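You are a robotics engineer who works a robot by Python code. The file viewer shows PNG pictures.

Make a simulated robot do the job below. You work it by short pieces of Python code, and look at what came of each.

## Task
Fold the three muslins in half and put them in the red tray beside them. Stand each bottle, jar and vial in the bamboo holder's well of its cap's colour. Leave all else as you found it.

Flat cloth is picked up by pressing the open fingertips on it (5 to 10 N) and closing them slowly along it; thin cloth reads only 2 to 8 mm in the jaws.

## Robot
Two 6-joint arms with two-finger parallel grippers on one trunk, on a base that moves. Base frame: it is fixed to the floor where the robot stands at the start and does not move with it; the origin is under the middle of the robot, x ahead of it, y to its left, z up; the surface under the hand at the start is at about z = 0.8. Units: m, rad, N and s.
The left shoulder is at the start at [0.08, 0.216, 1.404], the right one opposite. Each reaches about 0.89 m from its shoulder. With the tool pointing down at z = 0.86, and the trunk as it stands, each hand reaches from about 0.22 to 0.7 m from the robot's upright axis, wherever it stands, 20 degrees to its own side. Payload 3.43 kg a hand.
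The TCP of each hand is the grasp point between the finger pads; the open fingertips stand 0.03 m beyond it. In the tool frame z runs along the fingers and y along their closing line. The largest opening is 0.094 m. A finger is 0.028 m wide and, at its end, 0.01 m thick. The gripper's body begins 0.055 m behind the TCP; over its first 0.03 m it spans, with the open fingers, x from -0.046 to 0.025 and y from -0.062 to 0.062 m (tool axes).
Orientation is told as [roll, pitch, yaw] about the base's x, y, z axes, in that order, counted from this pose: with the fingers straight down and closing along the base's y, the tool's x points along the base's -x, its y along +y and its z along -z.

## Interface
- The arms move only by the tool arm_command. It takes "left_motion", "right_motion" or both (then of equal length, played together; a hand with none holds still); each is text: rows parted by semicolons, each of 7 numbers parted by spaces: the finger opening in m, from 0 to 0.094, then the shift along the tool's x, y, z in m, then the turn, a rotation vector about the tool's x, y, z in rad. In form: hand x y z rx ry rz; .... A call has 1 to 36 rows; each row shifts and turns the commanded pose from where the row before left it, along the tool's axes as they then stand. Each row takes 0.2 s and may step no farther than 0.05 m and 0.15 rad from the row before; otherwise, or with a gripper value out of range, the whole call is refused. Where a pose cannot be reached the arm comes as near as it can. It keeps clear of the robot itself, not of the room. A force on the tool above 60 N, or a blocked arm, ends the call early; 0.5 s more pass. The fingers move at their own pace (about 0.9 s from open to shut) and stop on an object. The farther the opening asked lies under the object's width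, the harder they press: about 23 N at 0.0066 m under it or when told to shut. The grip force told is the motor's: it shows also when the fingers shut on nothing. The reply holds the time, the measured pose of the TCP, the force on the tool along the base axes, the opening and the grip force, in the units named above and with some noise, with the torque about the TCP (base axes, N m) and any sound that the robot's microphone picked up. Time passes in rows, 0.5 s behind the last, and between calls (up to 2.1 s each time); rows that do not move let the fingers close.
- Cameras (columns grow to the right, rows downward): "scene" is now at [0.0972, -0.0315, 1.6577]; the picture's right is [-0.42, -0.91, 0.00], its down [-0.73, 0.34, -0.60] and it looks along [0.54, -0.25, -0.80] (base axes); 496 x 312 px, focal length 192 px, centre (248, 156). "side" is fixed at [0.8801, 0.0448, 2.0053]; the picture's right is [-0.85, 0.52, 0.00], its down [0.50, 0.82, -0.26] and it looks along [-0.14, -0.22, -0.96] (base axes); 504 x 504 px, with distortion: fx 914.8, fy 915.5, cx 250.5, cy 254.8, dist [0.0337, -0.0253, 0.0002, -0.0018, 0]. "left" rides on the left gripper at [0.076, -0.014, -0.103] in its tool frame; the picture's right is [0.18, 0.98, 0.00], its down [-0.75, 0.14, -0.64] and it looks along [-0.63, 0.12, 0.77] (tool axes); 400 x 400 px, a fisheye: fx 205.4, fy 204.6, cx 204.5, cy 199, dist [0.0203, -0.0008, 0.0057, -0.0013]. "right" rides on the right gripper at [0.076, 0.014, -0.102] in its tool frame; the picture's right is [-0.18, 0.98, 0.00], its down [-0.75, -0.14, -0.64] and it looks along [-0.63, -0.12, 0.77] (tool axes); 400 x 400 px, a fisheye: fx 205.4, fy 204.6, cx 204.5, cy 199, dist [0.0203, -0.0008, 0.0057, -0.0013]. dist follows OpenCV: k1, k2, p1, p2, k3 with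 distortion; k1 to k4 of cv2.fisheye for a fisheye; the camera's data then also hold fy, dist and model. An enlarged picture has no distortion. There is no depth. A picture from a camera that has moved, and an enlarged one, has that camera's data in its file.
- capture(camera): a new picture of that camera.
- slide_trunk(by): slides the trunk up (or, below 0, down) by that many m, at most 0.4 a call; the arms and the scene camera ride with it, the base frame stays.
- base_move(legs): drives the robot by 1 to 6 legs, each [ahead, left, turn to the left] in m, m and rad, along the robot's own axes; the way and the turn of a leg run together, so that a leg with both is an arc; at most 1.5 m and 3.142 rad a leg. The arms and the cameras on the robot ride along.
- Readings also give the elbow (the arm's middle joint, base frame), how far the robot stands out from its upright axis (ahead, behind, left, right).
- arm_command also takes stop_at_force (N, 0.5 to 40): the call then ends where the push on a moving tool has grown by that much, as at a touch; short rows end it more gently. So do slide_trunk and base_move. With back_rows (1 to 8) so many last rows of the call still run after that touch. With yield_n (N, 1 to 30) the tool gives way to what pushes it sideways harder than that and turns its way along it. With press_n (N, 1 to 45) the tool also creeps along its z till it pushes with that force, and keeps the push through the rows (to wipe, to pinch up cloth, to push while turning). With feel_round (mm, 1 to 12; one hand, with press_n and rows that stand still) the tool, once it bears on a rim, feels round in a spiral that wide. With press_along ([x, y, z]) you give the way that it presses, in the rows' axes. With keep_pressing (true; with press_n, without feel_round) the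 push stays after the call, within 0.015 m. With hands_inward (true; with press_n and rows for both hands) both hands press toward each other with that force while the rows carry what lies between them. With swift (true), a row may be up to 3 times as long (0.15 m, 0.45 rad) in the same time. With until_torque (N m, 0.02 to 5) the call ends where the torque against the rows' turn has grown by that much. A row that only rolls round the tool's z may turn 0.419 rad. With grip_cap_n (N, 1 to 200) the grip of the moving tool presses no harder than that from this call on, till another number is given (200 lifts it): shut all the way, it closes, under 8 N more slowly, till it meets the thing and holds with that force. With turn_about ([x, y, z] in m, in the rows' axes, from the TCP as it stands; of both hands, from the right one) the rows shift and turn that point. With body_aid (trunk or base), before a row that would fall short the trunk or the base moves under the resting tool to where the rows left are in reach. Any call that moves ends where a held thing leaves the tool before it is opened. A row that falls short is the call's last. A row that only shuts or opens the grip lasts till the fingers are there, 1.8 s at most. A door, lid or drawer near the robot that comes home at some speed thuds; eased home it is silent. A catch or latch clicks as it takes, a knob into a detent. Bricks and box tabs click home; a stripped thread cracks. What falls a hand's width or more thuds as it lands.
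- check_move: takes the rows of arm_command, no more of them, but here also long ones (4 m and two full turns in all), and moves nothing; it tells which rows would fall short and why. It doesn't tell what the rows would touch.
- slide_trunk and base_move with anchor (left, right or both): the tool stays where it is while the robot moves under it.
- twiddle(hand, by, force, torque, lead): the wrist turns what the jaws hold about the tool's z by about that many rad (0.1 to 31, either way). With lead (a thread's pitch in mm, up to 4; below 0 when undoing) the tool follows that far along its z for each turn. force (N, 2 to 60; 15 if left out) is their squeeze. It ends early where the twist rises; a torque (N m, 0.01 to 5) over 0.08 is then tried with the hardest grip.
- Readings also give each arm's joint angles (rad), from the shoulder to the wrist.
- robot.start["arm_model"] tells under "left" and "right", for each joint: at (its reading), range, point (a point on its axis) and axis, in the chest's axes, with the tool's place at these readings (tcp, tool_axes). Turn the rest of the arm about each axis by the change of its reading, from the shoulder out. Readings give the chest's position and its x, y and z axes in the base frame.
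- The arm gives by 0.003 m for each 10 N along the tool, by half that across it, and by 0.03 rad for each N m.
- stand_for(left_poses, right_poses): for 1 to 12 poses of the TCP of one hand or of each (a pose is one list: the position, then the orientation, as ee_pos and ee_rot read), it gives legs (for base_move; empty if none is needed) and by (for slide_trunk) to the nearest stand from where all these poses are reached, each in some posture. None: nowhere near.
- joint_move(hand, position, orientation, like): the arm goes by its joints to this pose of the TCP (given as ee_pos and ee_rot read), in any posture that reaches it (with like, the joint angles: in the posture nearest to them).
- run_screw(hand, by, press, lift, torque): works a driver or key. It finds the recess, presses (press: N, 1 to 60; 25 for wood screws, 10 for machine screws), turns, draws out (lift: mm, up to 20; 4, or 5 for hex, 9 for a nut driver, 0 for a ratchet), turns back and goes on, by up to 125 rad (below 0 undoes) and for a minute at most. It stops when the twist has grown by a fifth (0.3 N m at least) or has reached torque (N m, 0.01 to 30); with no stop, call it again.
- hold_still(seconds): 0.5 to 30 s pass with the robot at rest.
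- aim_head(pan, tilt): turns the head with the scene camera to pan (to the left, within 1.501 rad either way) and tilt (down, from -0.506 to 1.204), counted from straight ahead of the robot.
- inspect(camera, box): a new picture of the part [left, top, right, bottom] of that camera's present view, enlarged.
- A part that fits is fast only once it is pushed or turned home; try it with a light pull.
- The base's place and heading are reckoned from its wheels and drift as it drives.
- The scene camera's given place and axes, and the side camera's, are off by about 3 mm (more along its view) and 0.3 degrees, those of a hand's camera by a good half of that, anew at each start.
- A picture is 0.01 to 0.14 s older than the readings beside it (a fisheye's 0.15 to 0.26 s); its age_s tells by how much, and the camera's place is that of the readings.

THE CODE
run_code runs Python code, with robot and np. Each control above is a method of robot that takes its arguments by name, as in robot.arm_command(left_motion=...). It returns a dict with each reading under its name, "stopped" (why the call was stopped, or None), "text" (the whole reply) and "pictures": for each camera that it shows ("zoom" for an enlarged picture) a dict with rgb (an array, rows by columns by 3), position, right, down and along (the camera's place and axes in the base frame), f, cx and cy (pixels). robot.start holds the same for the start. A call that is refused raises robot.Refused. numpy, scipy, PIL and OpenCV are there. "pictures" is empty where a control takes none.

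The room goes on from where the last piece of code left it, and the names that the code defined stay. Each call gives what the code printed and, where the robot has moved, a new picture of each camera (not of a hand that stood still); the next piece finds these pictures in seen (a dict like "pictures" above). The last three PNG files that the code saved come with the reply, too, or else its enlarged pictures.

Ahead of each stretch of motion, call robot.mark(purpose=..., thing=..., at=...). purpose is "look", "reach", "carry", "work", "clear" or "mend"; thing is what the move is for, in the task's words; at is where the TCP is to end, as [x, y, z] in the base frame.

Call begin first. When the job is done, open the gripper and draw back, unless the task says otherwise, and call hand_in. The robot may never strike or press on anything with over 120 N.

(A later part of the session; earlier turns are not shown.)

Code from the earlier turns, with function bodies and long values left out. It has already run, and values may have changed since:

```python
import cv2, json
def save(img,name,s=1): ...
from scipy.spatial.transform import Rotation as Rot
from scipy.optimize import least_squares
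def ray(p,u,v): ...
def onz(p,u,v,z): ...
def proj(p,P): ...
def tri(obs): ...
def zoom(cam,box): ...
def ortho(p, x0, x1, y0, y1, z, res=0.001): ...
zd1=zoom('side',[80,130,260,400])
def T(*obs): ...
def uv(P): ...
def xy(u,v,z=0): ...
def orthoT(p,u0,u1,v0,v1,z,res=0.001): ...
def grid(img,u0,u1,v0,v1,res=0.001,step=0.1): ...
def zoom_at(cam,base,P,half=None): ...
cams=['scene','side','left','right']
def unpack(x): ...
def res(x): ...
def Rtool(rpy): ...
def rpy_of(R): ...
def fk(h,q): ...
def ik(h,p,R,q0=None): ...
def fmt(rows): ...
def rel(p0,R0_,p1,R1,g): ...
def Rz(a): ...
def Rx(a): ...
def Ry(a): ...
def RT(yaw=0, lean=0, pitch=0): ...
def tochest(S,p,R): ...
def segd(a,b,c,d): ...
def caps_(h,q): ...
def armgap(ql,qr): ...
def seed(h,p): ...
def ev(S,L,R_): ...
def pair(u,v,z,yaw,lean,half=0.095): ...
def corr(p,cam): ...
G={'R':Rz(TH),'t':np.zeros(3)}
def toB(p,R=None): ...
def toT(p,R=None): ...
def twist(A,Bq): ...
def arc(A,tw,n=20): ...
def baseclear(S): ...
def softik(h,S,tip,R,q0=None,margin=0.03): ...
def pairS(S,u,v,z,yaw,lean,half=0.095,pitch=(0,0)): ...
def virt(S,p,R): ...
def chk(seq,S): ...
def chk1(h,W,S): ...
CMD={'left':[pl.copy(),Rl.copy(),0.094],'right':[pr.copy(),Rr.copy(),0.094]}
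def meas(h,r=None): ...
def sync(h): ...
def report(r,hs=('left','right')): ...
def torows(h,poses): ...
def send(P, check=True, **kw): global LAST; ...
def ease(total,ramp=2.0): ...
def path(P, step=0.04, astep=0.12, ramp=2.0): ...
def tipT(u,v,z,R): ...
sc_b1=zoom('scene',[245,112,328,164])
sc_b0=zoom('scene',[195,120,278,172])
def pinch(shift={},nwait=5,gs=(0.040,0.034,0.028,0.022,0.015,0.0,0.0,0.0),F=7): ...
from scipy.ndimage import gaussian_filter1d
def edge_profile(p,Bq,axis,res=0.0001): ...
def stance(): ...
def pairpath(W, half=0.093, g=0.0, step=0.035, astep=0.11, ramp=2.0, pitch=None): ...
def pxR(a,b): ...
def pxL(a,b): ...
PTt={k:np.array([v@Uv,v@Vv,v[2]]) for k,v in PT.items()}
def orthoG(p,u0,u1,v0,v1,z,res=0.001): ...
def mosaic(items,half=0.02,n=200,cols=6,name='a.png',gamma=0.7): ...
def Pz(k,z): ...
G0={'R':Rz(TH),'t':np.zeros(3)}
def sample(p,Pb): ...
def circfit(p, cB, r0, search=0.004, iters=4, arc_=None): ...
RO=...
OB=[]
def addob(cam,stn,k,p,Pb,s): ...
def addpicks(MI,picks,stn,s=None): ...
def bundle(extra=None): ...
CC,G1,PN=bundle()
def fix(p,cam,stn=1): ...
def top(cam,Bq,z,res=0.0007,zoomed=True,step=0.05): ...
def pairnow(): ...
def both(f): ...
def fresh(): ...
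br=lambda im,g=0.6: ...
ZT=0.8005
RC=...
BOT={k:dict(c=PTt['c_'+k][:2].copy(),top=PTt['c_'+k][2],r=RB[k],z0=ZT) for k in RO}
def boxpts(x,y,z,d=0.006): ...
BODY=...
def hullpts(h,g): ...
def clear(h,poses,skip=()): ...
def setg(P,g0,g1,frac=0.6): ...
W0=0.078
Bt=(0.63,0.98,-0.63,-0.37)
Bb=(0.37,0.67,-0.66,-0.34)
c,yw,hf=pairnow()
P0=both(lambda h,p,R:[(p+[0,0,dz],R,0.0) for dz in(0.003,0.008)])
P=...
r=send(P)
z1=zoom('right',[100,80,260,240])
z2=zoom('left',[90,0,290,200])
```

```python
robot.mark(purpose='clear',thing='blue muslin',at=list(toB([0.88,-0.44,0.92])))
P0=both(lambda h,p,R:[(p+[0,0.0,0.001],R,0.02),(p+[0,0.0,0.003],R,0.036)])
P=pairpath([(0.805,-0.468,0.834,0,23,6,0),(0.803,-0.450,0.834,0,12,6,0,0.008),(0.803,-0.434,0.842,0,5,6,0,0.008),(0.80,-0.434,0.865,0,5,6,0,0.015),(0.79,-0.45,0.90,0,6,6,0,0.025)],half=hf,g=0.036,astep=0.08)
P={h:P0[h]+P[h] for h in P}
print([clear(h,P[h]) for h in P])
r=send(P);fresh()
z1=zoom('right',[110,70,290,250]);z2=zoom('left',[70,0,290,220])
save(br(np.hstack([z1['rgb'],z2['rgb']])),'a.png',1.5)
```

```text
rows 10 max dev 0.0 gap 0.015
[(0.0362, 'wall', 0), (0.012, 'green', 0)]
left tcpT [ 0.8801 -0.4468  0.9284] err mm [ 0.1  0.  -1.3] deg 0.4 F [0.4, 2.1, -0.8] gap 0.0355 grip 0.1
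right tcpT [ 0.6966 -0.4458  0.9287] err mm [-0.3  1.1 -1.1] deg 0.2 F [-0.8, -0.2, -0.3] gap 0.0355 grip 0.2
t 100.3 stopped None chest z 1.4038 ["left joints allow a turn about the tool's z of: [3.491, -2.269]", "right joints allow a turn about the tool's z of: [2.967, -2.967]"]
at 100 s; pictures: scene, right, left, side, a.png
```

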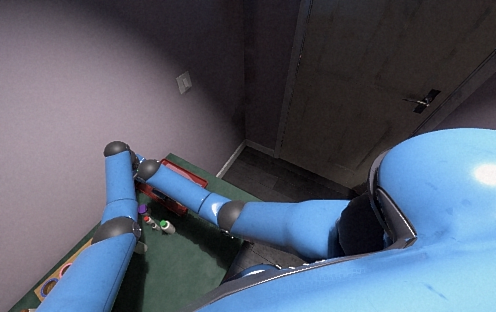

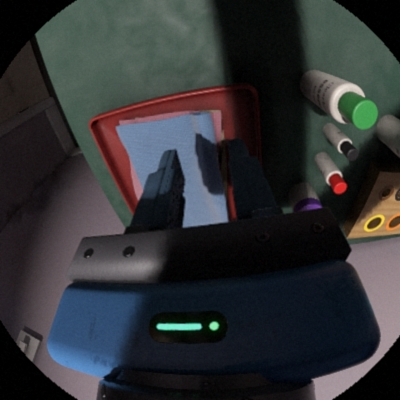

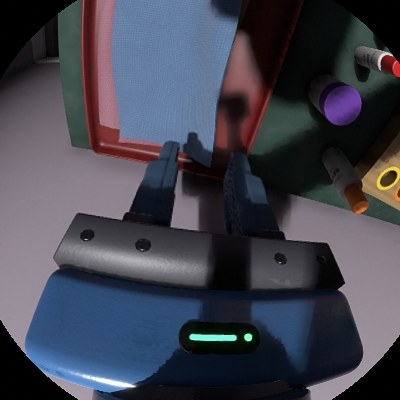

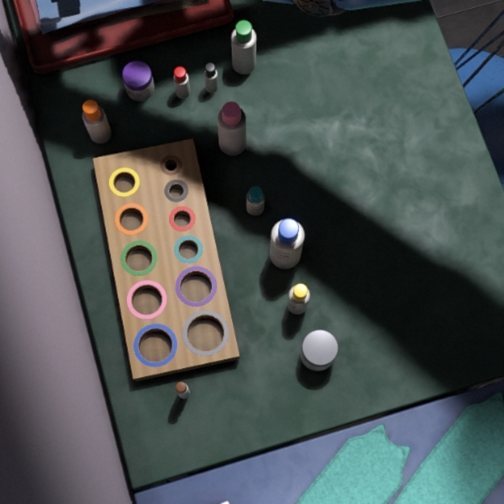

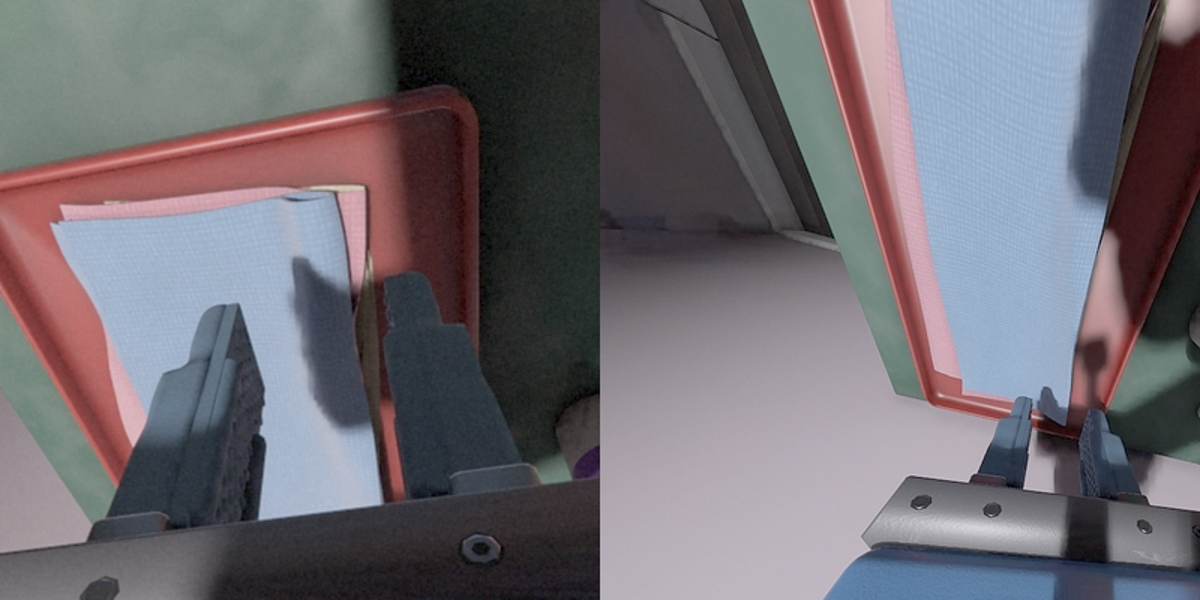

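```python
def zoomT(cam,P,half=None):
    base=fix(seen[cam],cam);return fix(zoom_at(cam,base,P,half),cam)
def sil(p,c,r,zs_,search=0.004):
    d=np.array(c[:2])-p['position'][:2];D=np.linalg.norm(d);d/=D;n=np.array([-d[1],d[0]]);out=[]
    for sg in(1,-1):
        t=sg*r+np.linspace(-search,search,81);P=np.array([[[*(c[:2]+n*x),z] for x in t] for z in zs_])
        I=np.nanmean(sample(p,P.reshape(-1,3)).reshape(len(zs_),81,3),0);g=np.linalg.norm(gaussian_filter1d(np.sqrt(I),2,axis=0,order=1,mode='nearest'),axis=1)
        k=np.nanargmax(g[3:-3])+3;s=slice(k-3,k+4);out.append((t[s]*g[s]**2).sum()/(g[s]**2).sum())
    off=(out[0]+out[1])/2;rr=(out[0]-out[1])/2;return n,off,rr/np.sqrt(1+(rr/D)**2)
s0a=fix(sc_b0,'scene',0);s0b=fix(sc_b1,'scene',0)
ZS={};tiles=[]
for k,b in BOT.items():
    c=np.array([*b['c'],0.]);H=b['top']-ZT;ZS[k]=zoomT('side',[*b['c'],ZT+H/2])
    zs_=np.linspace(ZT+0.006,ZT+0.45*H,25);sc=s0b if k in('orange','purple','red','black','green') else s0a
    m=[sil(p,c,b['r'],zs_) for p in(ZS[k],sc)]
    A=np.array([x[0] for x in m]);dx=np.linalg.solve(A,[x[1] for x in m])
    cf,rc,q=circfit(ZS[k],[*b['c'],b['top']-0.0005],RC[k],0.002,arc_=np.arctan2(*(b['c']-ZS[k]['position'][:2])[::-1])+np.linspace(-1.5,1.5,60))
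    b['sil']=b['c']+dx;b['rm']=m[0][2]
    print(k,'H %.4f'%H,'r side %.4f scene %.4f'%(m[0][2],m[1][2]),'off',np.round([x[1]*1000 for x in m],1),'dx',(dx*1000).round(1),'det %.2f'%np.linalg.det(A),'cap r %.4f q %.2f'%(rc,q),((cf[:2]-b['c'])*1000).round(1))
WELL={}
for k in RO:
    w=PTt['w_'+k];z=zoomT('side',w);c,ro,q=circfit(z,w,RO[k],0.0015)
    a0=np.arctan2(*(w[:2]-z['position'][:2])[::-1]);ci,ri,qi=circfit(z,c,RO[k]-0.0062,0.0015,arc_=a0+np.pi+np.linspace(-1.7,1.7,60))
    ang=a0+np.pi+np.linspace(-1.3,1.3,60);rr=np.linspace(ro-0.009,ro-0.003,61)
    I=sample(z,(c+np.stack([np.cos(ang)[:,None]*rr,np.sin(ang)[:,None]*rr,np.zeros((60,61))],-1)).reshape(-1,3)).reshape(60,61,3).mean(0)
    g=np.linalg.norm(gaussian_filter1d(I,1,axis=0,order=1),axis=1);pk=[round(rr[i],4) for i in range(1,60) if g[i]>g[i-1] and g[i]>g[i+1] and g[i]>0.2*g.max()]
    WELL[k]=c.copy();print('well',k,((c-w)*1000).round(1),'ro %.4f'%ro,'inner edges',pk,'bottle r %.4f'%BOT[k]['rm'])
    tiles.append(cv2.resize(z['rgb'],(300,300)))
tiles.append(tiles[0]*0);save(br(np.vstack([np.hstack(tiles[i:i+4]) for i in(0,4,8)])),'a.png')
t2_=[cv2.resize(ZS[k]['rgb'],(300,300)) for k in BOT];t2_.append(t2_[0]*0);save(br(np.vstack([np.hstack(t2_[i:i+4]) for i in(0,4,8)])),'b.png')
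```

```text
brown H 0.0640 r side 0.0076 scene 0.0077 off [0.5 0.2] dx [0.4 0.3] det 1.00 cap r 0.0056 q 0.95 [ 0.8 -0.5]
black H 0.0637 r side 0.0086 scene 0.0092 off [ 0.3 -0.2] dx [ 0.2 -0.3] det 0.97 cap r 0.0057 q 0.78 [-0.2 -0.7]
red H 0.0631 r side 0.0105 scene 0.0088 off [0.3 2.2] dx [0.6 2.1] det 0.95 cap r 0.0080 q 1.00 [ 0.2 -0.2]
teal H 0.0633 r side 0.0122 scene 0.0123 off [-0.   0.2] dx [0.1 0.2] det 0.99 cap r 0.0092 q 0.97 [0.1 0.2]
purple H 0.0465 r side 0.0202 scene 0.0202 off [ 0.3 -0.1] dx [ 0.3 -0.2] det 0.92 cap r 0.0199 q 1.00 [ 0.2 -0.4]
grey H 0.0483 r side 0.0222 scene 0.0232 off [-0.3  0.5] dx [0.  0.5] det 0.61 cap r 0.0230 q 0.80 [0.2 1. ]
blue H 0.1201 r side 0.0211 scene 0.0226 off [-0.1 -1.2] dx [-0.6 -1.2] det 0.93 cap r 0.0124 q 0.75 [ 0.3 -0.5]
pink H 0.1137 r side 0.0190 scene 0.0192 off [0.2 0.2] dx [0.2 0.1] det 1.00 cap r 0.0119 q 0.93 [0.2 0.2]
green H 0.1031 r side 0.0170 scene 0.0172 off [0.2 0. ] dx [ 0.1 -0.1] det 0.97 cap r 0.0109 q 1.00 [ 0.1 -0.4]
orange H 0.0915 r side 0.0151 scene 0.0152 off [0.2 0. ] dx [ 0.3 -0. ] det 0.91 cap r 0.0100 q 1.00 [ 0.2 -0.1]
yellow H 0.0831 r side 0.0108 scene 0.0137 off [-1.4  0.6] dx [-1.4  0.5] det 0.82 cap r 0.0090 q 0.88 [-0.   0.3]
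well brown [0.1 0.1 0. ] ro 0.0149 inner edges [np.float64(0.0085), np.float64(0.0091)] bottle r 0.0076
well black [0.  0.1 0. ] ro 0.0164 inner edges [np.float64(0.0101), np.float64(0.0107)] bottle r 0.0086
well red [0.  0.1 0. ] ro 0.0179 inner edges [np.float64(0.0115), np.float64(0.0121), np.float64(0.0125)] bottle r 0.0105
well teal [0.  0.1 0. ] ro 0.0194 inner edges [np.float64(0.013), np.float64(0.0136), np.float64(0.0139)] bottle r 0.0122
well purple [-0.   0.1  0. ] ro 0.0274 inner edges [np.float64(0.021), np.float64(0.0216), np.float64(0.022)] bottle r 0.0202
well grey [-0.   0.1  0. ] ro 0.0300 inner edges [np.float64(0.0241), np.float64(0.0247), np.float64(0.025)] bottle r 0.0222
well blue [0.  0.1 0. ] ro 0.0283 inner edges [np.float64(0.022), np.float64(0.0226)] bottle r 0.0211
well pink [0. 0. 0.] ro 0.0261 inner edges [np.float64(0.0201), np.float64(0.0209)] bottle r 0.0190
well green [0.  0.1 0. ] ro 0.0244 inner edges [np.float64(0.018), np.float64(0.0186)] bottle r 0.0170
well orange [-0.   0.1  0. ] ro 0.0221 inner edges [np.float64(0.0161), np.float64(0.017)] bottle r 0.0151
well yellow [0.  0.1 0. ] ro 0.0207 inner edges [np.float64(0.0147), np.float64(0.0154)] bottle r 0.0108
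at 100 s; pictures: a.png, b.png
```

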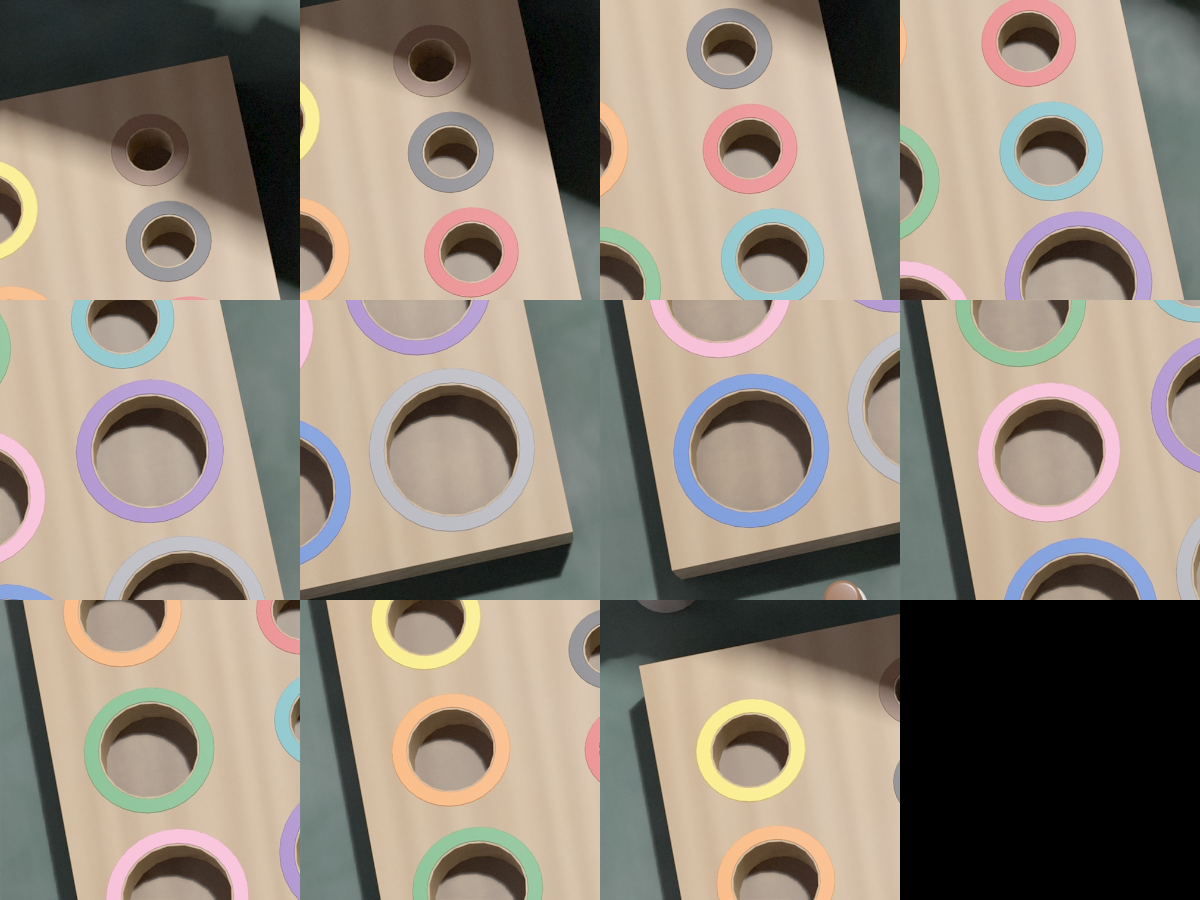

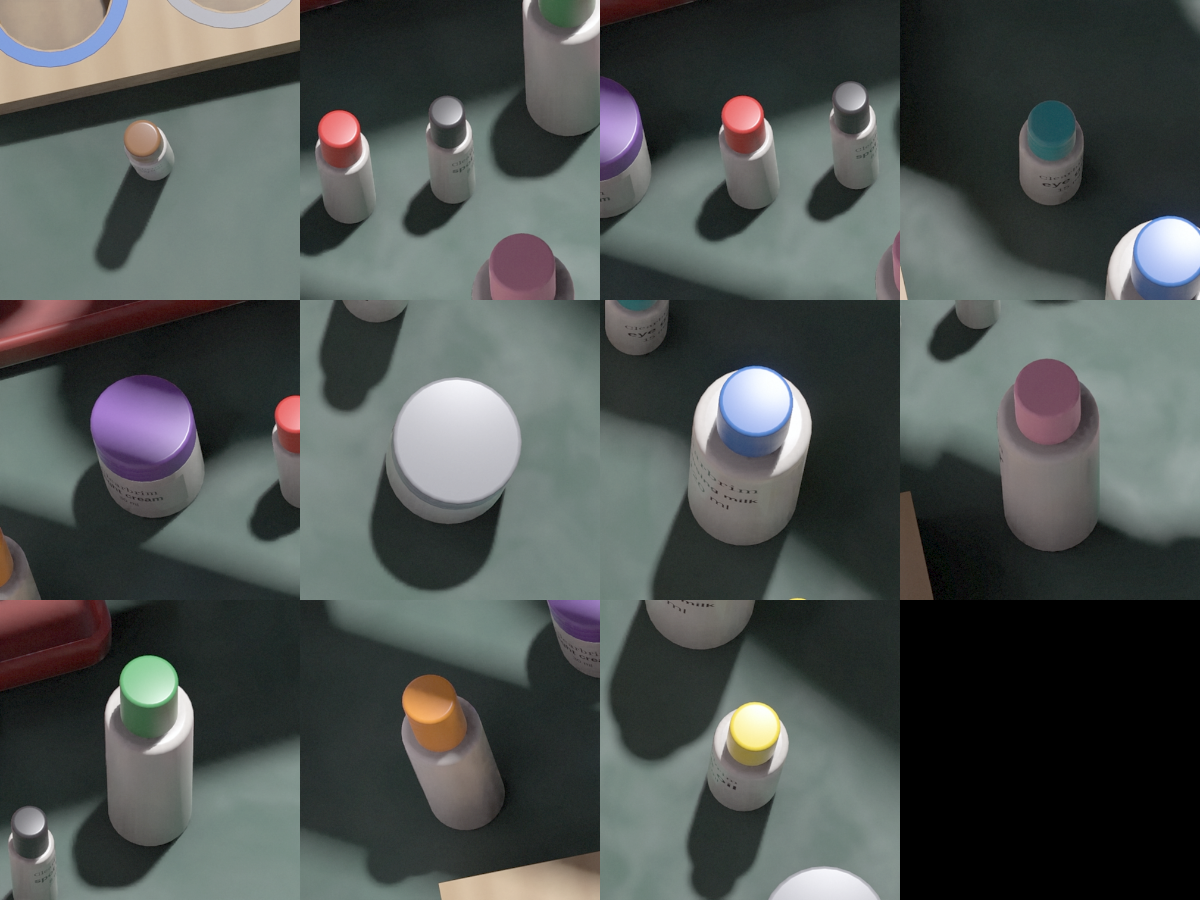

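```python
RB={'brown':.0075,'black':.009,'red':.0105,'teal':.012,'purple':.020,'grey':.023,'blue':.021,'pink':.019,'green':.017,'orange':.015,'yellow':.0135}
RC={'brown':.0058,'black':.007,'red':.008,'teal':.0092,'purple':.020,'grey':.023,'blue':.013,'pink':.012,'green':.011,'orange':.010,'yellow':.0092}
adj={'brown':(.4,.2),'black':(.1,-.3),'red':(.2,-.2),'teal':(.1,.2),'purple':(.25,-.3),'grey':(.1,.5),'blue':(.1,0),'pink':(.2,.15),'green':(.1,-.2),'orange':(.25,0),'yellow':(0,.3)}
for k in BOT: BOT[k]['r']=RB[k];BOT[k]['c']=PTt['c_'+k][:2]+np.array(adj[k])/1000
ZH=0.827
f1=fix(zd1,'side');HC=np.array([onz(f1,a/2,b/2,ZH)[:2] for a,b in[(217,106),(589,32),(763,843),(365,928)]]);print(HC.round(4))
# well depth from the scene view
for k in RO:
    c=WELL[k];a0=np.arctan2(*(c[:2]-s0a['position'][:2])[::-1]);ang=a0+np.linspace(-0.35,0.35,25);zz=np.linspace(ZH-0.006,ZH-(0.026 if RB[k]>0.01 else 0.023),100);rw=RB[k]+0.001
    P=np.array([[[c[0]+rw*np.cos(a),c[1]+rw*np.sin(a),z] for a in ang] for z in zz]);I=sample(s0a,P.reshape(-1,3)).reshape(100,25,3).mean(1)
    g=gaussian_filter1d(I.sum(1),3,order=1);print(k,'depth %.4f'%(ZH-zz[g.argmax()]),end='; ')
# fingers in the tool frame
p,R=toT(*meas('left'));zf=fix(zoom('left',[100,110,320,260]),'left')
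ys=np.arange(-0.06,0.06,0.00015);zs_=np.arange(0.04,-0.04,-0.00015);Z,Y=np.meshgrid(zs_,ys,indexing='ij')
X=np.stack([np.full(Z.size,0.014),Y.ravel(),Z.ravel()],1)@R.T+p
im=br(np.nan_to_num(sample(zf,X)).reshape(*Z.shape,3),0.5).copy()
for y in np.arange(-0.05,0.051,0.01):
    for z in np.arange(0.03,-0.031,-0.01): cv2.drawMarker(im,(int((y+0.06)/0.00015),int((0.04-z)/0.00015)),(255,255,0),0,7,1)
save(im,'a.png',1.4)
zb=zoom('right',[290,60,390,160]);save(br(zb['rgb']),'b.png',2)
```

```text
[[ 0.9077 -0.2445]
 [ 0.7687 -0.2324]
 [ 0.7955  0.0757]
 [ 0.9351  0.0635]]
brown depth 0.0184; black depth 0.0180; red depth 0.0177; teal depth 0.0179; purple depth 0.0177; grey depth 0.0179; blue depth 0.0181; pink depth 0.0177; green depth 0.0179; orange depth 0.0179; yellow depth 0.0175;
at 100 s; pictures: a.png, b.png
```

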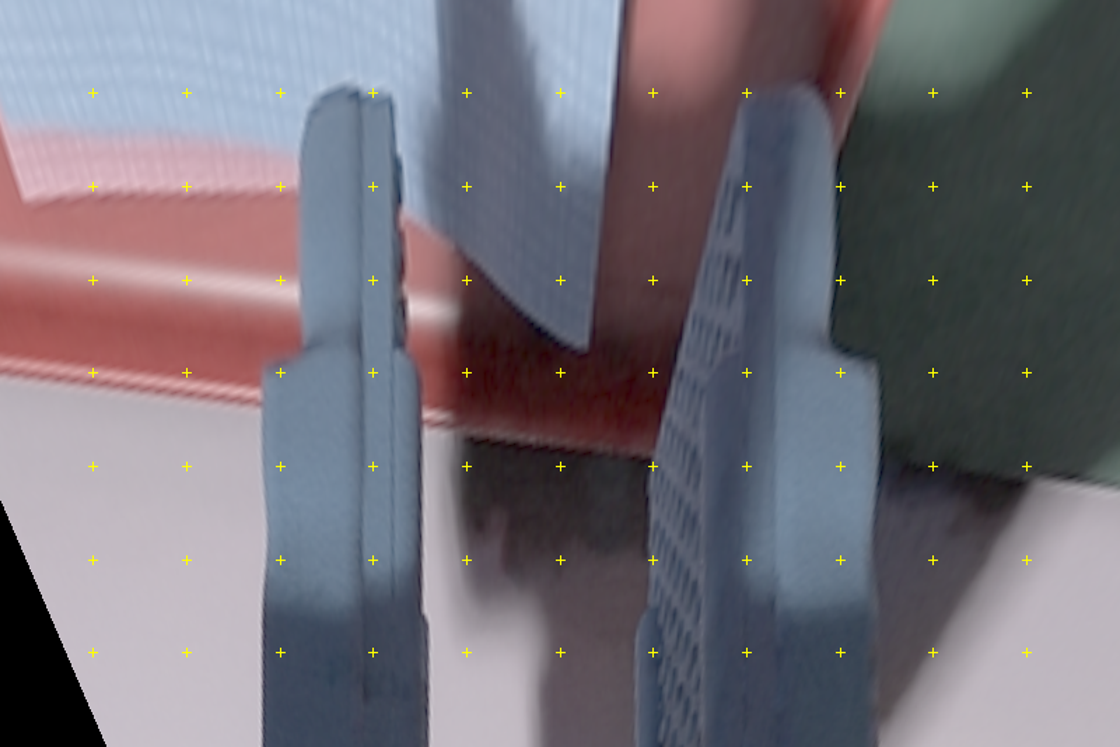

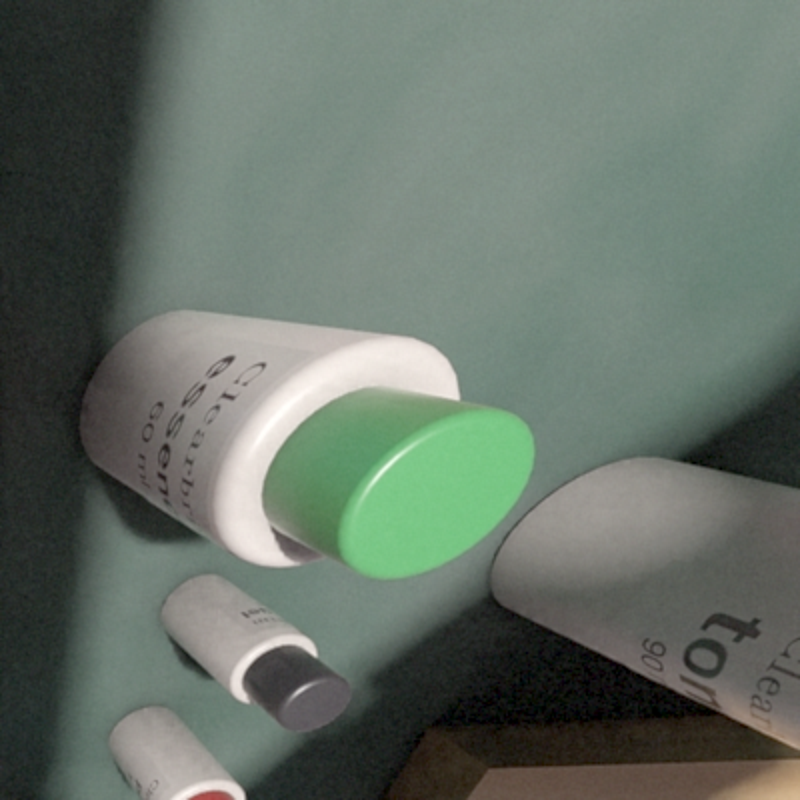

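```python
ZF=ZH-0.018
def hullpts(h,g):
    s=-1 if h=='left' else 1
    F=[boxpts((-.014,.014),(g/2,g/2+.0105),(.002,.03),0.004),boxpts((-.016,.016),(g/2,g/2+.0155),(-.055,.002),0.004)]
    F=np.vstack(F);return np.vstack([F,F*[1,-1,1],BODY,boxpts((.058,.102),(s*.014-.02,s*.014+.02),(-.135,-.09),0.008)])
hc=HC.mean(0);hu=(HC[0]-HC[1])/np.linalg.norm(HC[0]-HC[1]);hv=np.array([-hu[1],hu[0]])
def boxd(X,c,a,b,ha,hb,top_):
    da=np.abs((X[:,:2]-c)@a)-ha;db=np.abs((X[:,:2]-c)@b)-hb;dz=X[:,2]-top_;D=np.stack([da,db,dz],1)
    return (np.linalg.norm(np.maximum(D,0),axis=1)+np.minimum(D.max(1),0)).min()
def cyld(X,c,r,top_):
    dr=np.linalg.norm(X[:,:2]-c,axis=1)-r;dz=X[:,2]-top_
    return np.where((dr<0)&(dz<0),np.maximum(dr,dz),np.hypot(np.maximum(dr,0),np.maximum(dz,0))).min()
def obst(X,skip=(),holder=True):
    D={'wall':0.972-X[:,0].max(),'tray':boxd(X,np.array([.805,-.501]),np.array([1,0]),np.array([0,1]),.15,.1,.835)}
    if holder: D['holder']=boxd(X,hc,hu,hv,.070,.155,ZH)
    for k,b in BOT.items():
        if k not in skip: D[k]=min(cyld(X,b['c'],b['r'],b['top']-0.013),cyld(X,b['c'],RC[k],b['top']))
    return D
def clear2(poses,held=None,h='left',holder=True):
    p0=toT(CMD[h][0],CMD[h][1])+(CMD[h][2],);best={};seq=[p0]+list(poses)
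    for i in range(1,len(seq)):
        for t in(0.33,0.67,1):
            p=seq[i-1][0]*(1-t)+seq[i][0]*t;R=seq[i][1];g=seq[i-1][2]*(1-t)+seq[i][2]*t
            if held: g=2*RB[held]
            D=obst(hullpts(h,g)@R.T+p,(held,))
            if held:
                a=np.linspace(0,2*np.pi,16,endpoint=False);bp=p+R@BOT[held]['baseTool']
                X=np.array([[bp[0]+RB[held]*np.cos(x),bp[1]+RB[held]*np.sin(x),bp[2]+z] for x in a for z in np.arange(0,BOT[held]['H'],0.012)])
                for k,d in obst(X,(held,),holder).items(): D['b:'+k]=d
            for k,d in D.items():
                if d<best.get(k,(9,))[0]:best[k]=(d,i)
    o=sorted(best.items(),key=lambda x:x[1][0]);print('clear',len(poses),'rows',[(k,round(float(d)*1000,1),i) for k,(d,i) in o[:5]]);return o[0][1][0]
for k,b in BOT.items():
    b['H']=b['top']-ZT;b['hg']=max(b['H']-0.036,0.039)
BOT['brown']['hg']=0.043
def gpose(k,c,zb,yaw=-5,pitch=15):
    R=RT(yaw,0,pitch);return np.array([c[0],c[1],zb+BOT[k]['hg']])-R[:,2]*0.018,R
k='orange';pg,Rg=gpose(k,BOT[k]['c'],ZT);go=2*RB[k]+0.02
Rp=RT(-25,0,15);pp=np.array([0.43,-0.55,0.93])
P=path({'left':[(pg+[-0.02,-0.075,0.066],Rg,go),(pg+[-0.016,-0.003,0.058],Rg,go),(pg+[-0.008,0,0.03],Rg,go,0.025),(pg,Rg,go,0.02)],
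 'right':[(np.array([0.62,-0.49,0.94]),RT(-8,3,6),0.05),(np.array([0.54,-0.52,0.94]),RT(-15,1,11),0.07),(np.array([0.48,-0.54,0.935]),Rp,0.08),(pp,Rp,0.08)]})
assert clear2(P['left'])>0.005 and clear2(P['right'],h='right')>0.01
robot.mark(purpose='reach',thing='bottle with the orange cap',at=list(toB(pg)))
r=send(P);fresh()
zb=zoom('left',[130,60,290,220]);save(br(zb['rgb']),'a.png',2)
save(br(np.hstack([top('scene',Bt,0.815,0.0005),top('side',Bt,0.815,0.0005)])),'b.png')
```

```text
clear 9 rows [('orange', 9.1, 7), ('holder', 16.6, 9), ('purple', 36.7, 9), ('wall', 51.5, 9), ('pink', 60.9, 9)]
clear 9 rows [('tray', 62.8, 1), ('green', 74.8, 1), ('black', 112.2, 1), ('red', 117.4, 1), ('purple', 129.4, 1)]
left tcpT [ 0.8852 -0.2877  0.8727] err mm [ 0.3  0.2 -0.7] deg 0.2 F [-0.3, 1.3, 1.2] gap 0.0495 grip 0.0
right tcpT [ 0.4293 -0.5489  0.929 ] err mm [-0.7  1.1 -1. ] deg 0.1 F [-1.6, -0.9, 0.4] gap 0.0796 grip 0.0
t 102.5 stopped None chest z 1.4039 ["left joints allow a turn about the tool's z of: [3.316, -2.618]", "right joints allow a turn about the tool's z of: [2.793, -2.967]"]
at 103 s; pictures: scene, right, left, side, a.png, b.png
```

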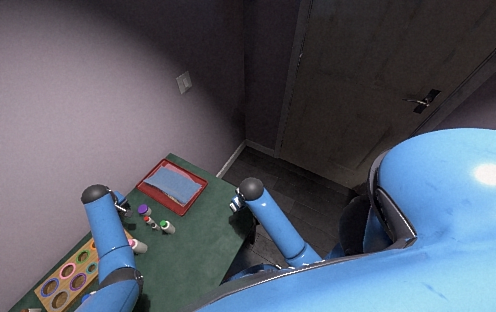

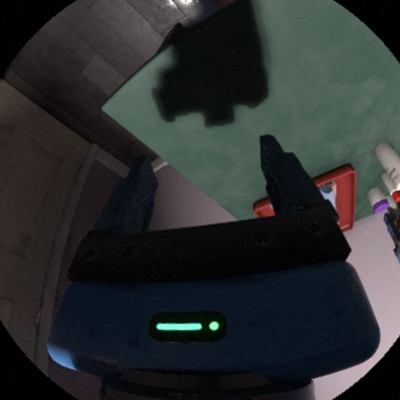

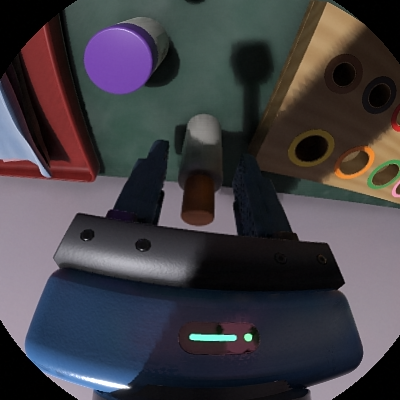

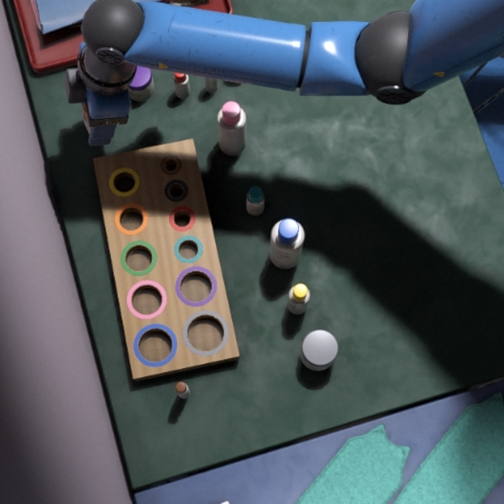

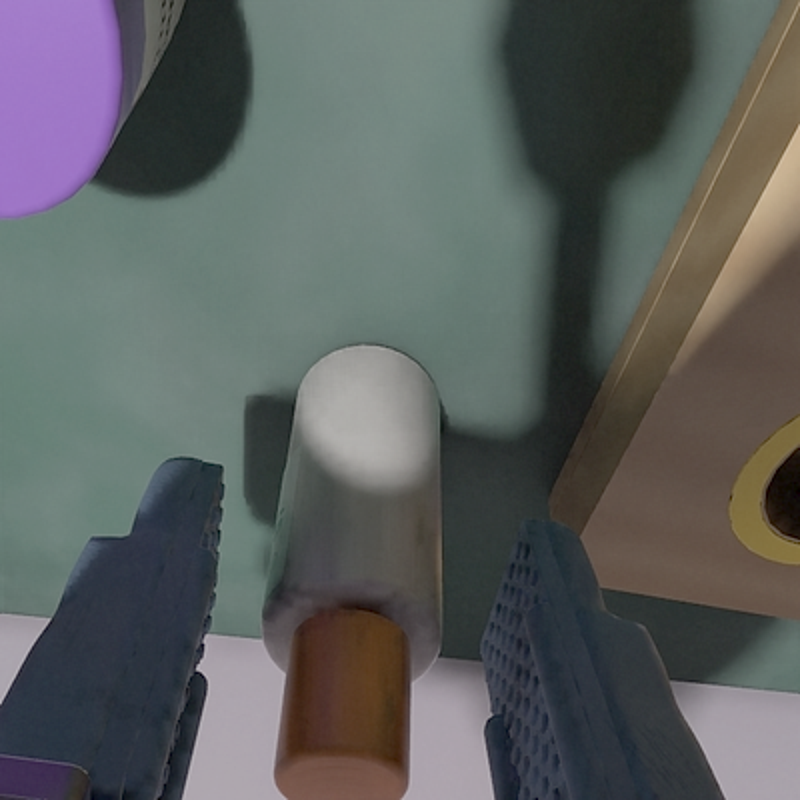

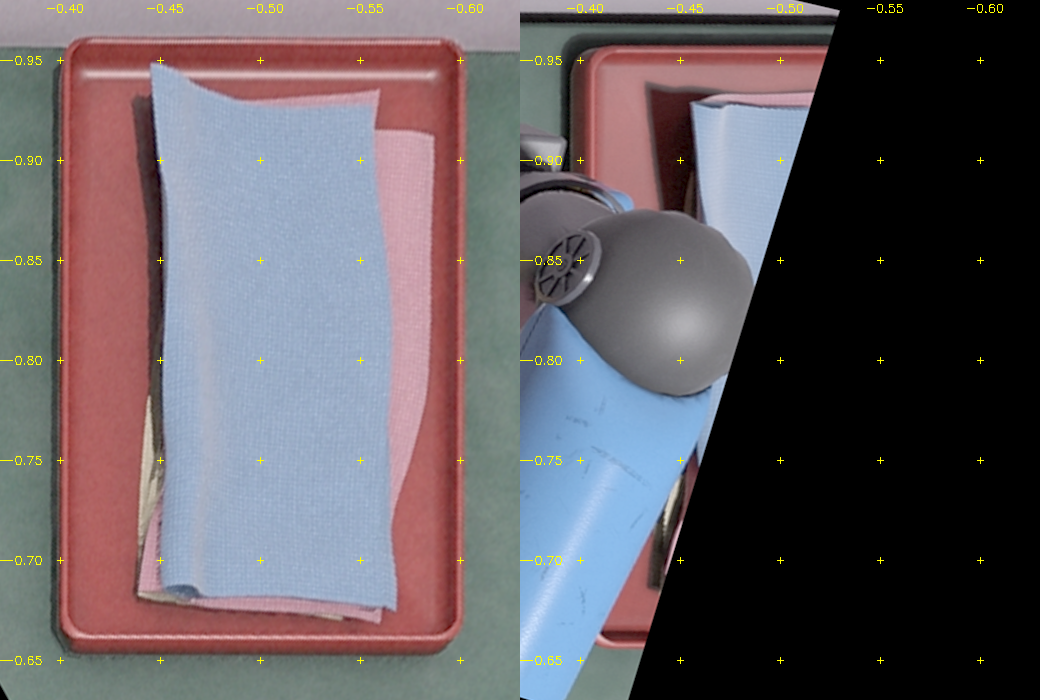

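```python
def botfit(p,k,base,rho=0.002,hmax=None,free_rho=False,search=0.003,show=None,skipside=False):
    r=RB[k];b=np.array(base,float);tl=0.;hmax=hmax or max(BOT[k]['hg']-0.018,0.012);cam=p['position']
    for it in range(4):
        d=cam[:2]-b[:2];D=np.linalg.norm(d);a0=np.arctan2(d[1],d[0]);am=np.arccos(r/D);lat=np.array([-np.sin(a0),np.cos(a0),0]);pts=[];ns=[];dr=[];hs=[]
        for a in a0+np.linspace(-am,am,50):
            e=np.array([np.cos(a),np.sin(a),0]);w=cam-(b+e*r);be=np.arctan2(max(e@w,0),w[2])
            pts.append(b+e*(r-rho+rho*np.cos(be))+[0,0,rho-rho*np.sin(be)]);ns.append(e*np.cos(be)-[0,0,np.sin(be)]);dr.append(np.cos(be)+np.sin(be)-1);hs.append(0)
        for a in(a0-am,a0+am):
            e=np.array([np.cos(a),np.sin(a),0])
            for z in np.linspace(rho+0.001,hmax,16): pts.append(b+e*r+[0,0,z]+lat*tl*z);ns.append(e);dr.append(0);hs.append(z)
        pts,ns,dr,hs=map(np.array,(pts,ns,dr,hs));s=search if it<2 else 0.0008;t=np.linspace(-s,s,81)
        I=sample(p,(pts[:,None]+ns[:,None]*t[None,:,None]).reshape(-1,3)).reshape(len(pts),81,3);I=np.sqrt(np.nan_to_num(I))
        gv=gaussian_filter1d(I,max(0.00012/(s/40),1),axis=1,order=1,mode='nearest');g=np.linalg.norm(gv,axis=2);j=g.argmax(1);res_=t[j];ok=(j>1)&(j<79)
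        A=np.stack([ns[:,0],ns[:,1],(ns@lat)*hs]+([-dr] if free_rho else []),1)
        pr_=np.zeros(A.shape[1]);
        x=least_squares(lambda x:np.append((A@x-res_)[ok],(tl+x[2])*0.005),pr_,loss='cauchy',f_scale=0.00012,x_scale=[1e-3,1e-3,1e-2]+([1e-3] if free_rho else [])).x
        b[:2]+=x[:2];tl+=x[2]
        if free_rho: rho=float(np.clip(rho+x[3],0,0.006))
    e_=A@x-res_;inl=ok&(np.abs(e_)<0.00025)
    if show is not None:
        for q,i in zip(proj(p,pts+ns*res_[:,None]),inl): cv2.circle(show,(int(round(q[0]*2+.5)),int(round(q[1]*2+.5))),1,(0,255,0) if i else (255,0,0),-1)
    return b,tl,rho,(round(inl[:50].mean(),2),round(inl[50:66].mean(),2),round(inl[66:].mean(),2),'dr %.2f'%(-1000*np.median(e_[50:66])/2-1000*np.median(e_[66:])/2))
def zoomL(P,w=110):
    q=proj(fix(seen['left'],'left'),P)[0];l=int(np.clip(q[0]-w/2,0,400-w));t=int(np.clip(q[1]-w/2,0,400-w));return zoom('left',[l,t,l+w,t+w])
def wellobs(ks,add=True):
    for k in ks:
        z=zoomL(WELL[k],90);c,r_,q=circfit(fix(z,'left'),WELL[k],RO[k],0.003)
        print('  well',k,((c-WELL[k])*1000).round(2),'dr %.2f q %.2f'%((r_-RO[k])*1000,q))
        if add and q>0.7:
            f=fix(z,'left');uvp=proj(f,c)[0];addob('left',1,'w_'+k,z,z['position']+ray(z,*uvp),0.002)
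RO={k:RB[k]+0.0072 for k in RB}
k='orange';b0=np.array([*BOT[k]['c'],ZT]);z=zoomL(b0+[0,0,0.015]);f=fix(z,'left');im=cv2.resize(br(f['rgb']),None,fx=2,fy=2)
for rho in(0.0,0.001,0.002,0.003):
    b,tl,rh,q=botfit(f,k,b0,rho);print(rho,((b-b0)*1000).round(2),round(tl,4),q)
b,tl,rh,q=botfit(f,k,b0,0.002,free_rho=True,show=im);print('free',rh,((b-b0)*1000).round(2),round(tl,4),q)
wellobs(['brown','black','yellow','orange'])
for kk in('green','pink','blue','purple','teal','red'):
    b0_=np.array([*BOT[kk]['c'],ZT]);b,tl,rh,q=botfit(ZS[kk],kk,b0_,0.002,free_rho=True,search=0.0015);print('side',kk,'rho %.4f'%rh,((b-b0_)*1000).round(2),q)
save(im,'a.png')
```

```text
0.0 [ 2.53 -0.01  0.  ] 0.0014 (np.float64(0.82), np.float64(1.0), np.float64(0.94), 'dr 0.06')
0.001 [ 2.09 -0.01  0.  ] 0.0038 (np.float64(0.88), np.float64(1.0), np.float64(1.0), 'dr 0.00')
0.002 [ 1.67 -0.05  0.  ] 0.0031 (np.float64(0.9), np.float64(1.0), np.float64(1.0), 'dr -0.07')
0.003 [ 1.24 -0.05  0.  ] 0.0037 (np.float64(0.92), np.float64(1.0), np.float64(0.94), 'dr -0.14')
free 0.0011354663539336503 [ 2.04 -0.02  0.  ] 0.0037 (np.float64(0.88), np.float64(1.0), np.float64(1.0), 'dr -0.01')
  well brown [ 2.27 -1.63  0.  ] dr -0.10 q 1.00
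  well black [ 2.37 -2.27  0.  ] dr -0.13 q 1.00
  well yellow [ 1.56 -1.28  0.  ] dr -0.33 q 0.99
  well orange [ 1.57 -2.05  0.  ] dr -0.41 q 0.98
side green rho 0.0032 [0.21 0.56 0.  ] (np.float64(0.86), np.float64(0.94), np.float64(1.0), 'dr 0.03')
side pink rho 0.0011 [-0.1 -0.4  0. ] (np.float64(0.96), np.float64(0.81), np.float64(1.0), 'dr 0.01')
side blue rho 0.0054 [0.06 0.61 0.  ] (np.float64(1.0), np.float64(1.0), np.float64(1.0), 'dr 0.00')
side purple rho 0.0060 [0.18 5.23 0.  ] (np.float64(0.34), np.float64(1.0), np.float64(1.0), 'dr -0.01')
side teal rho 0.0044 [1.15 2.94 0.  ] (np.float64(0.34), np.float64(0.94), np.float64(1.0), 'dr -0.01')
side red rho 0.0000 [-0.05 -0.97  0.  ] (np.float64(0.84), np.float64(0.56), np.float64(1.0), 'dr -0.00')
at 103 s; pictures: a.png
```

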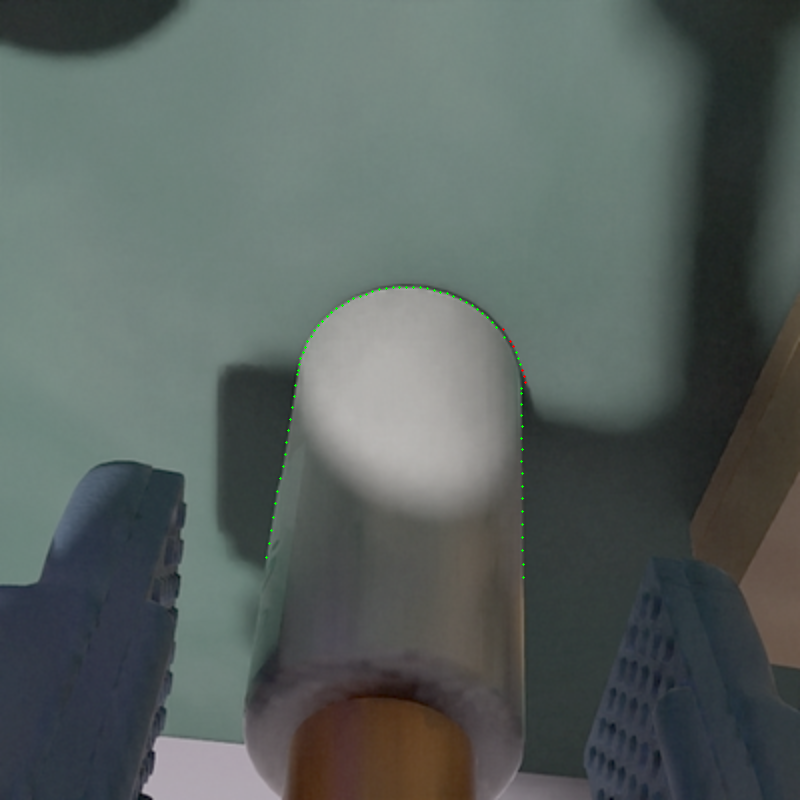

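```python
EXTRA=[]
# finger midline seen by the left camera (tool frame), from the earlier close-up
pT,RT_=toT(*meas('left'));raw=seen['left'];M=np.array([raw['right'],raw['down'],raw['along']]).T;pB,RB_=meas('left')
Mt=RB_.T@M;pt=RB_.T@(raw['position']-pB);U_,_,Vt=np.linalg.svd(Mt);Mt=U_@Vt
w=Mt.T@(np.array([0.014,0.0009,0.015])-pt)-CC['left'][:3];dcam=Rot.from_rotvec(CC['left'][3:]).inv().apply(w/np.linalg.norm(w))
def bundle():
    pn=sorted({o[2] for o in OB});ci={c:i for i,c in enumerate(cams)};pi={k:i for i,k in enumerate(pn)}
    c_=np.array([ci[o[0]] for o in OB]);s_=np.array([o[1] for o in OB]);k_=np.array([pi[o[2]] for o in OB]);pos=np.array([o[3] for o in OB]);M=np.array([o[4] for o in OB]);d=np.array([o[5] for o in OB]);sg=np.array([o[6] for o in OB])
    piv=np.array([0.5,-0.45,0])
    def Gs(x):
        R1=Rz(x[26]);return R1@G0['R'],piv-R1@piv+np.array([x[24],x[25],0])
    def f(x):
        Cx=x[:24].reshape(4,6);Pt=x[29:].reshape(-1,3);R1,t1=Gs(x)
        Pb=np.where(s_[:,None]==0,Pt[k_]@G0['R'].T,Pt[k_]@R1.T+t1)
        w=np.einsum('nji,nj->ni',M,Pb-pos)-Cx[c_,:3];w/=np.linalg.norm(w,axis=1)[:,None]
        dd=Rot.from_rotvec(Cx[c_,3:]).apply(d);r=[(np.cross(dd,w)/sg[:,None]).ravel()]
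        sc=np.array([1,1,.55,.55])[:,None]*np.array([.003,.003,.005,.004,.004,.004]);r.append((Cx/sc).ravel())
        r.append([(Pt[pi[k],2]-x[28])/0.0001 if k.startswith('w_') else (Pt[pi[k],2]-x[27])/0.0003 for k in pn if k[:2]=='w_' or k[1] in 'NF'])
        o=pt+Mt@Cx[2,:3];dv=Mt@Rot.from_rotvec(Cx[2,3:]).apply(dcam);q=o+dv*(0.014-o[0])/dv[0]
        r.append([(x[27]-0.8025)/0.0007,q[1]/0.0002,(q[2]-0.015)/0.001])
        return np.concatenate(r)
    x0=np.concatenate([np.zeros(27),[0.803,0.827]]+[PTt[k] for k in pn])
    s=least_squares(f,x0,loss='soft_l1',f_scale=2);x=s.x
    print('cost %.1f n %d'%(s.cost,len(s.fun)),'zc %.4f zh %.4f'%(x[27],x[28]),'drift',(x[24:26]*1000).round(1),np.degrees(x[26]).round(2),'finger',s.fun[-2:].round(1))
    CC={c:x[6*i:6*i+6] for c,i in ci.items()}
    for c in CC: print(c,(CC[c][:3]*1000).round(1),np.degrees(CC[c][3:]).round(2))
    return CC,Gs(x),{k:x[29+3*i:32+3*i] for k,i in pi.items()}
def addcirc(cam,k,P,r0,w=110,sig=0.003,arc_=None):
    z=zoomL(P,w);f=fix(z,'left');c,r_,q=circfit(f,P,r0,0.003,arc_=arc_);print('  ',k,((c-P)*1000).round(2),'r %.4f q %.2f'%(r_,q))
    if q>0.7: addob('left',1,k,z,z['position']+ray(z,*proj(f,c)[0]),sig)
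addcirc('left','c_purple',PTt['c_purple']-[0,0,0.0008],0.020,130,0.004)
def apply(res):
    global CC,ZH,ZT,ZF
    CC,G1,PN=res;old={k:PTt[k].copy() for k in PN};G['R'],G['t']=G1;PTt.update(PN)
    for k,b in BOT.items():
        WELL[k]=PTt['w_'+k].copy()
        if b.get('done'): b['c']=WELL[k][:2].copy()
        else: b['c']=b['c']+(PN['c_'+k]-old['c_'+k])[:2]
    ZH=WELL['brown'][2];ZT=ZH-0.0262;ZF=ZH-0.018
apply(bundle())
wellobs(['brown','black','yellow','orange'],False)
k='orange';b0=np.array([*BOT[k]['c'],ZT]);z=zoomL(b0+[0,0,0.015]);f=fix(z,'left')
for rho in(0.001,0.002,0.003):
    b,tl,rh,q=botfit(f,k,b0,rho);print(rho,((b-b0)*1000).round(2),round(tl,4),q)
p,R=toT(*meas('left'));print('grip point vs bottle',((p+R[:,2]*0.018)[:2]-BOT[k]['c'])*1000)
```

```text
c_purple [2.17 0.29 0.  ] r 0.0195 q 0.81
cost 18.6 n 320 zc 0.8028 zh 0.8260 drift [3.7 3.6] 0.69 finger [ 0.3 -0.2]
scene [-0.6 -3.6  0.3] [-0.21  0.21  0.58]
side [-2.3 -2.5 -1.8] [0.19 0.24 0.07]
left [ 1.  -0.3  2.9] [-0.15  0.11  0.03]
right [-0.7  1.5  1.9] [-0.18 -0.1  -0.  ]
  well brown [ 0.14 -0.16  0.  ] dr 0.07 q 1.00
  well black [ 0.16 -0.46  0.  ] dr 0.06 q 1.00
  well yellow [0.15 0.27 0.  ] dr -0.07 q 1.00
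  well orange [0.1  0.12 0.  ] dr -0.10 q 1.00
0.001 [0.35 0.56 0.  ] -0.0002 (np.float64(0.86), np.float64(1.0), np.float64(0.62), 'dr 0.07')
0.002 [-0.09  0.56  0.  ] 0.0019 (np.float64(0.86), np.float64(1.0), np.float64(1.0), 'dr 0.01')
0.003 [-0.52  0.55  0.  ] 0.0028 (np.float64(0.88), np.float64(1.0), np.float64(1.0), 'dr -0.05')
grip point vs bottle [-1.93901655  1.64493283]
at 103 s; pictures: 331_zoom.png, 332_zoom.png, 333_zoom.png
```

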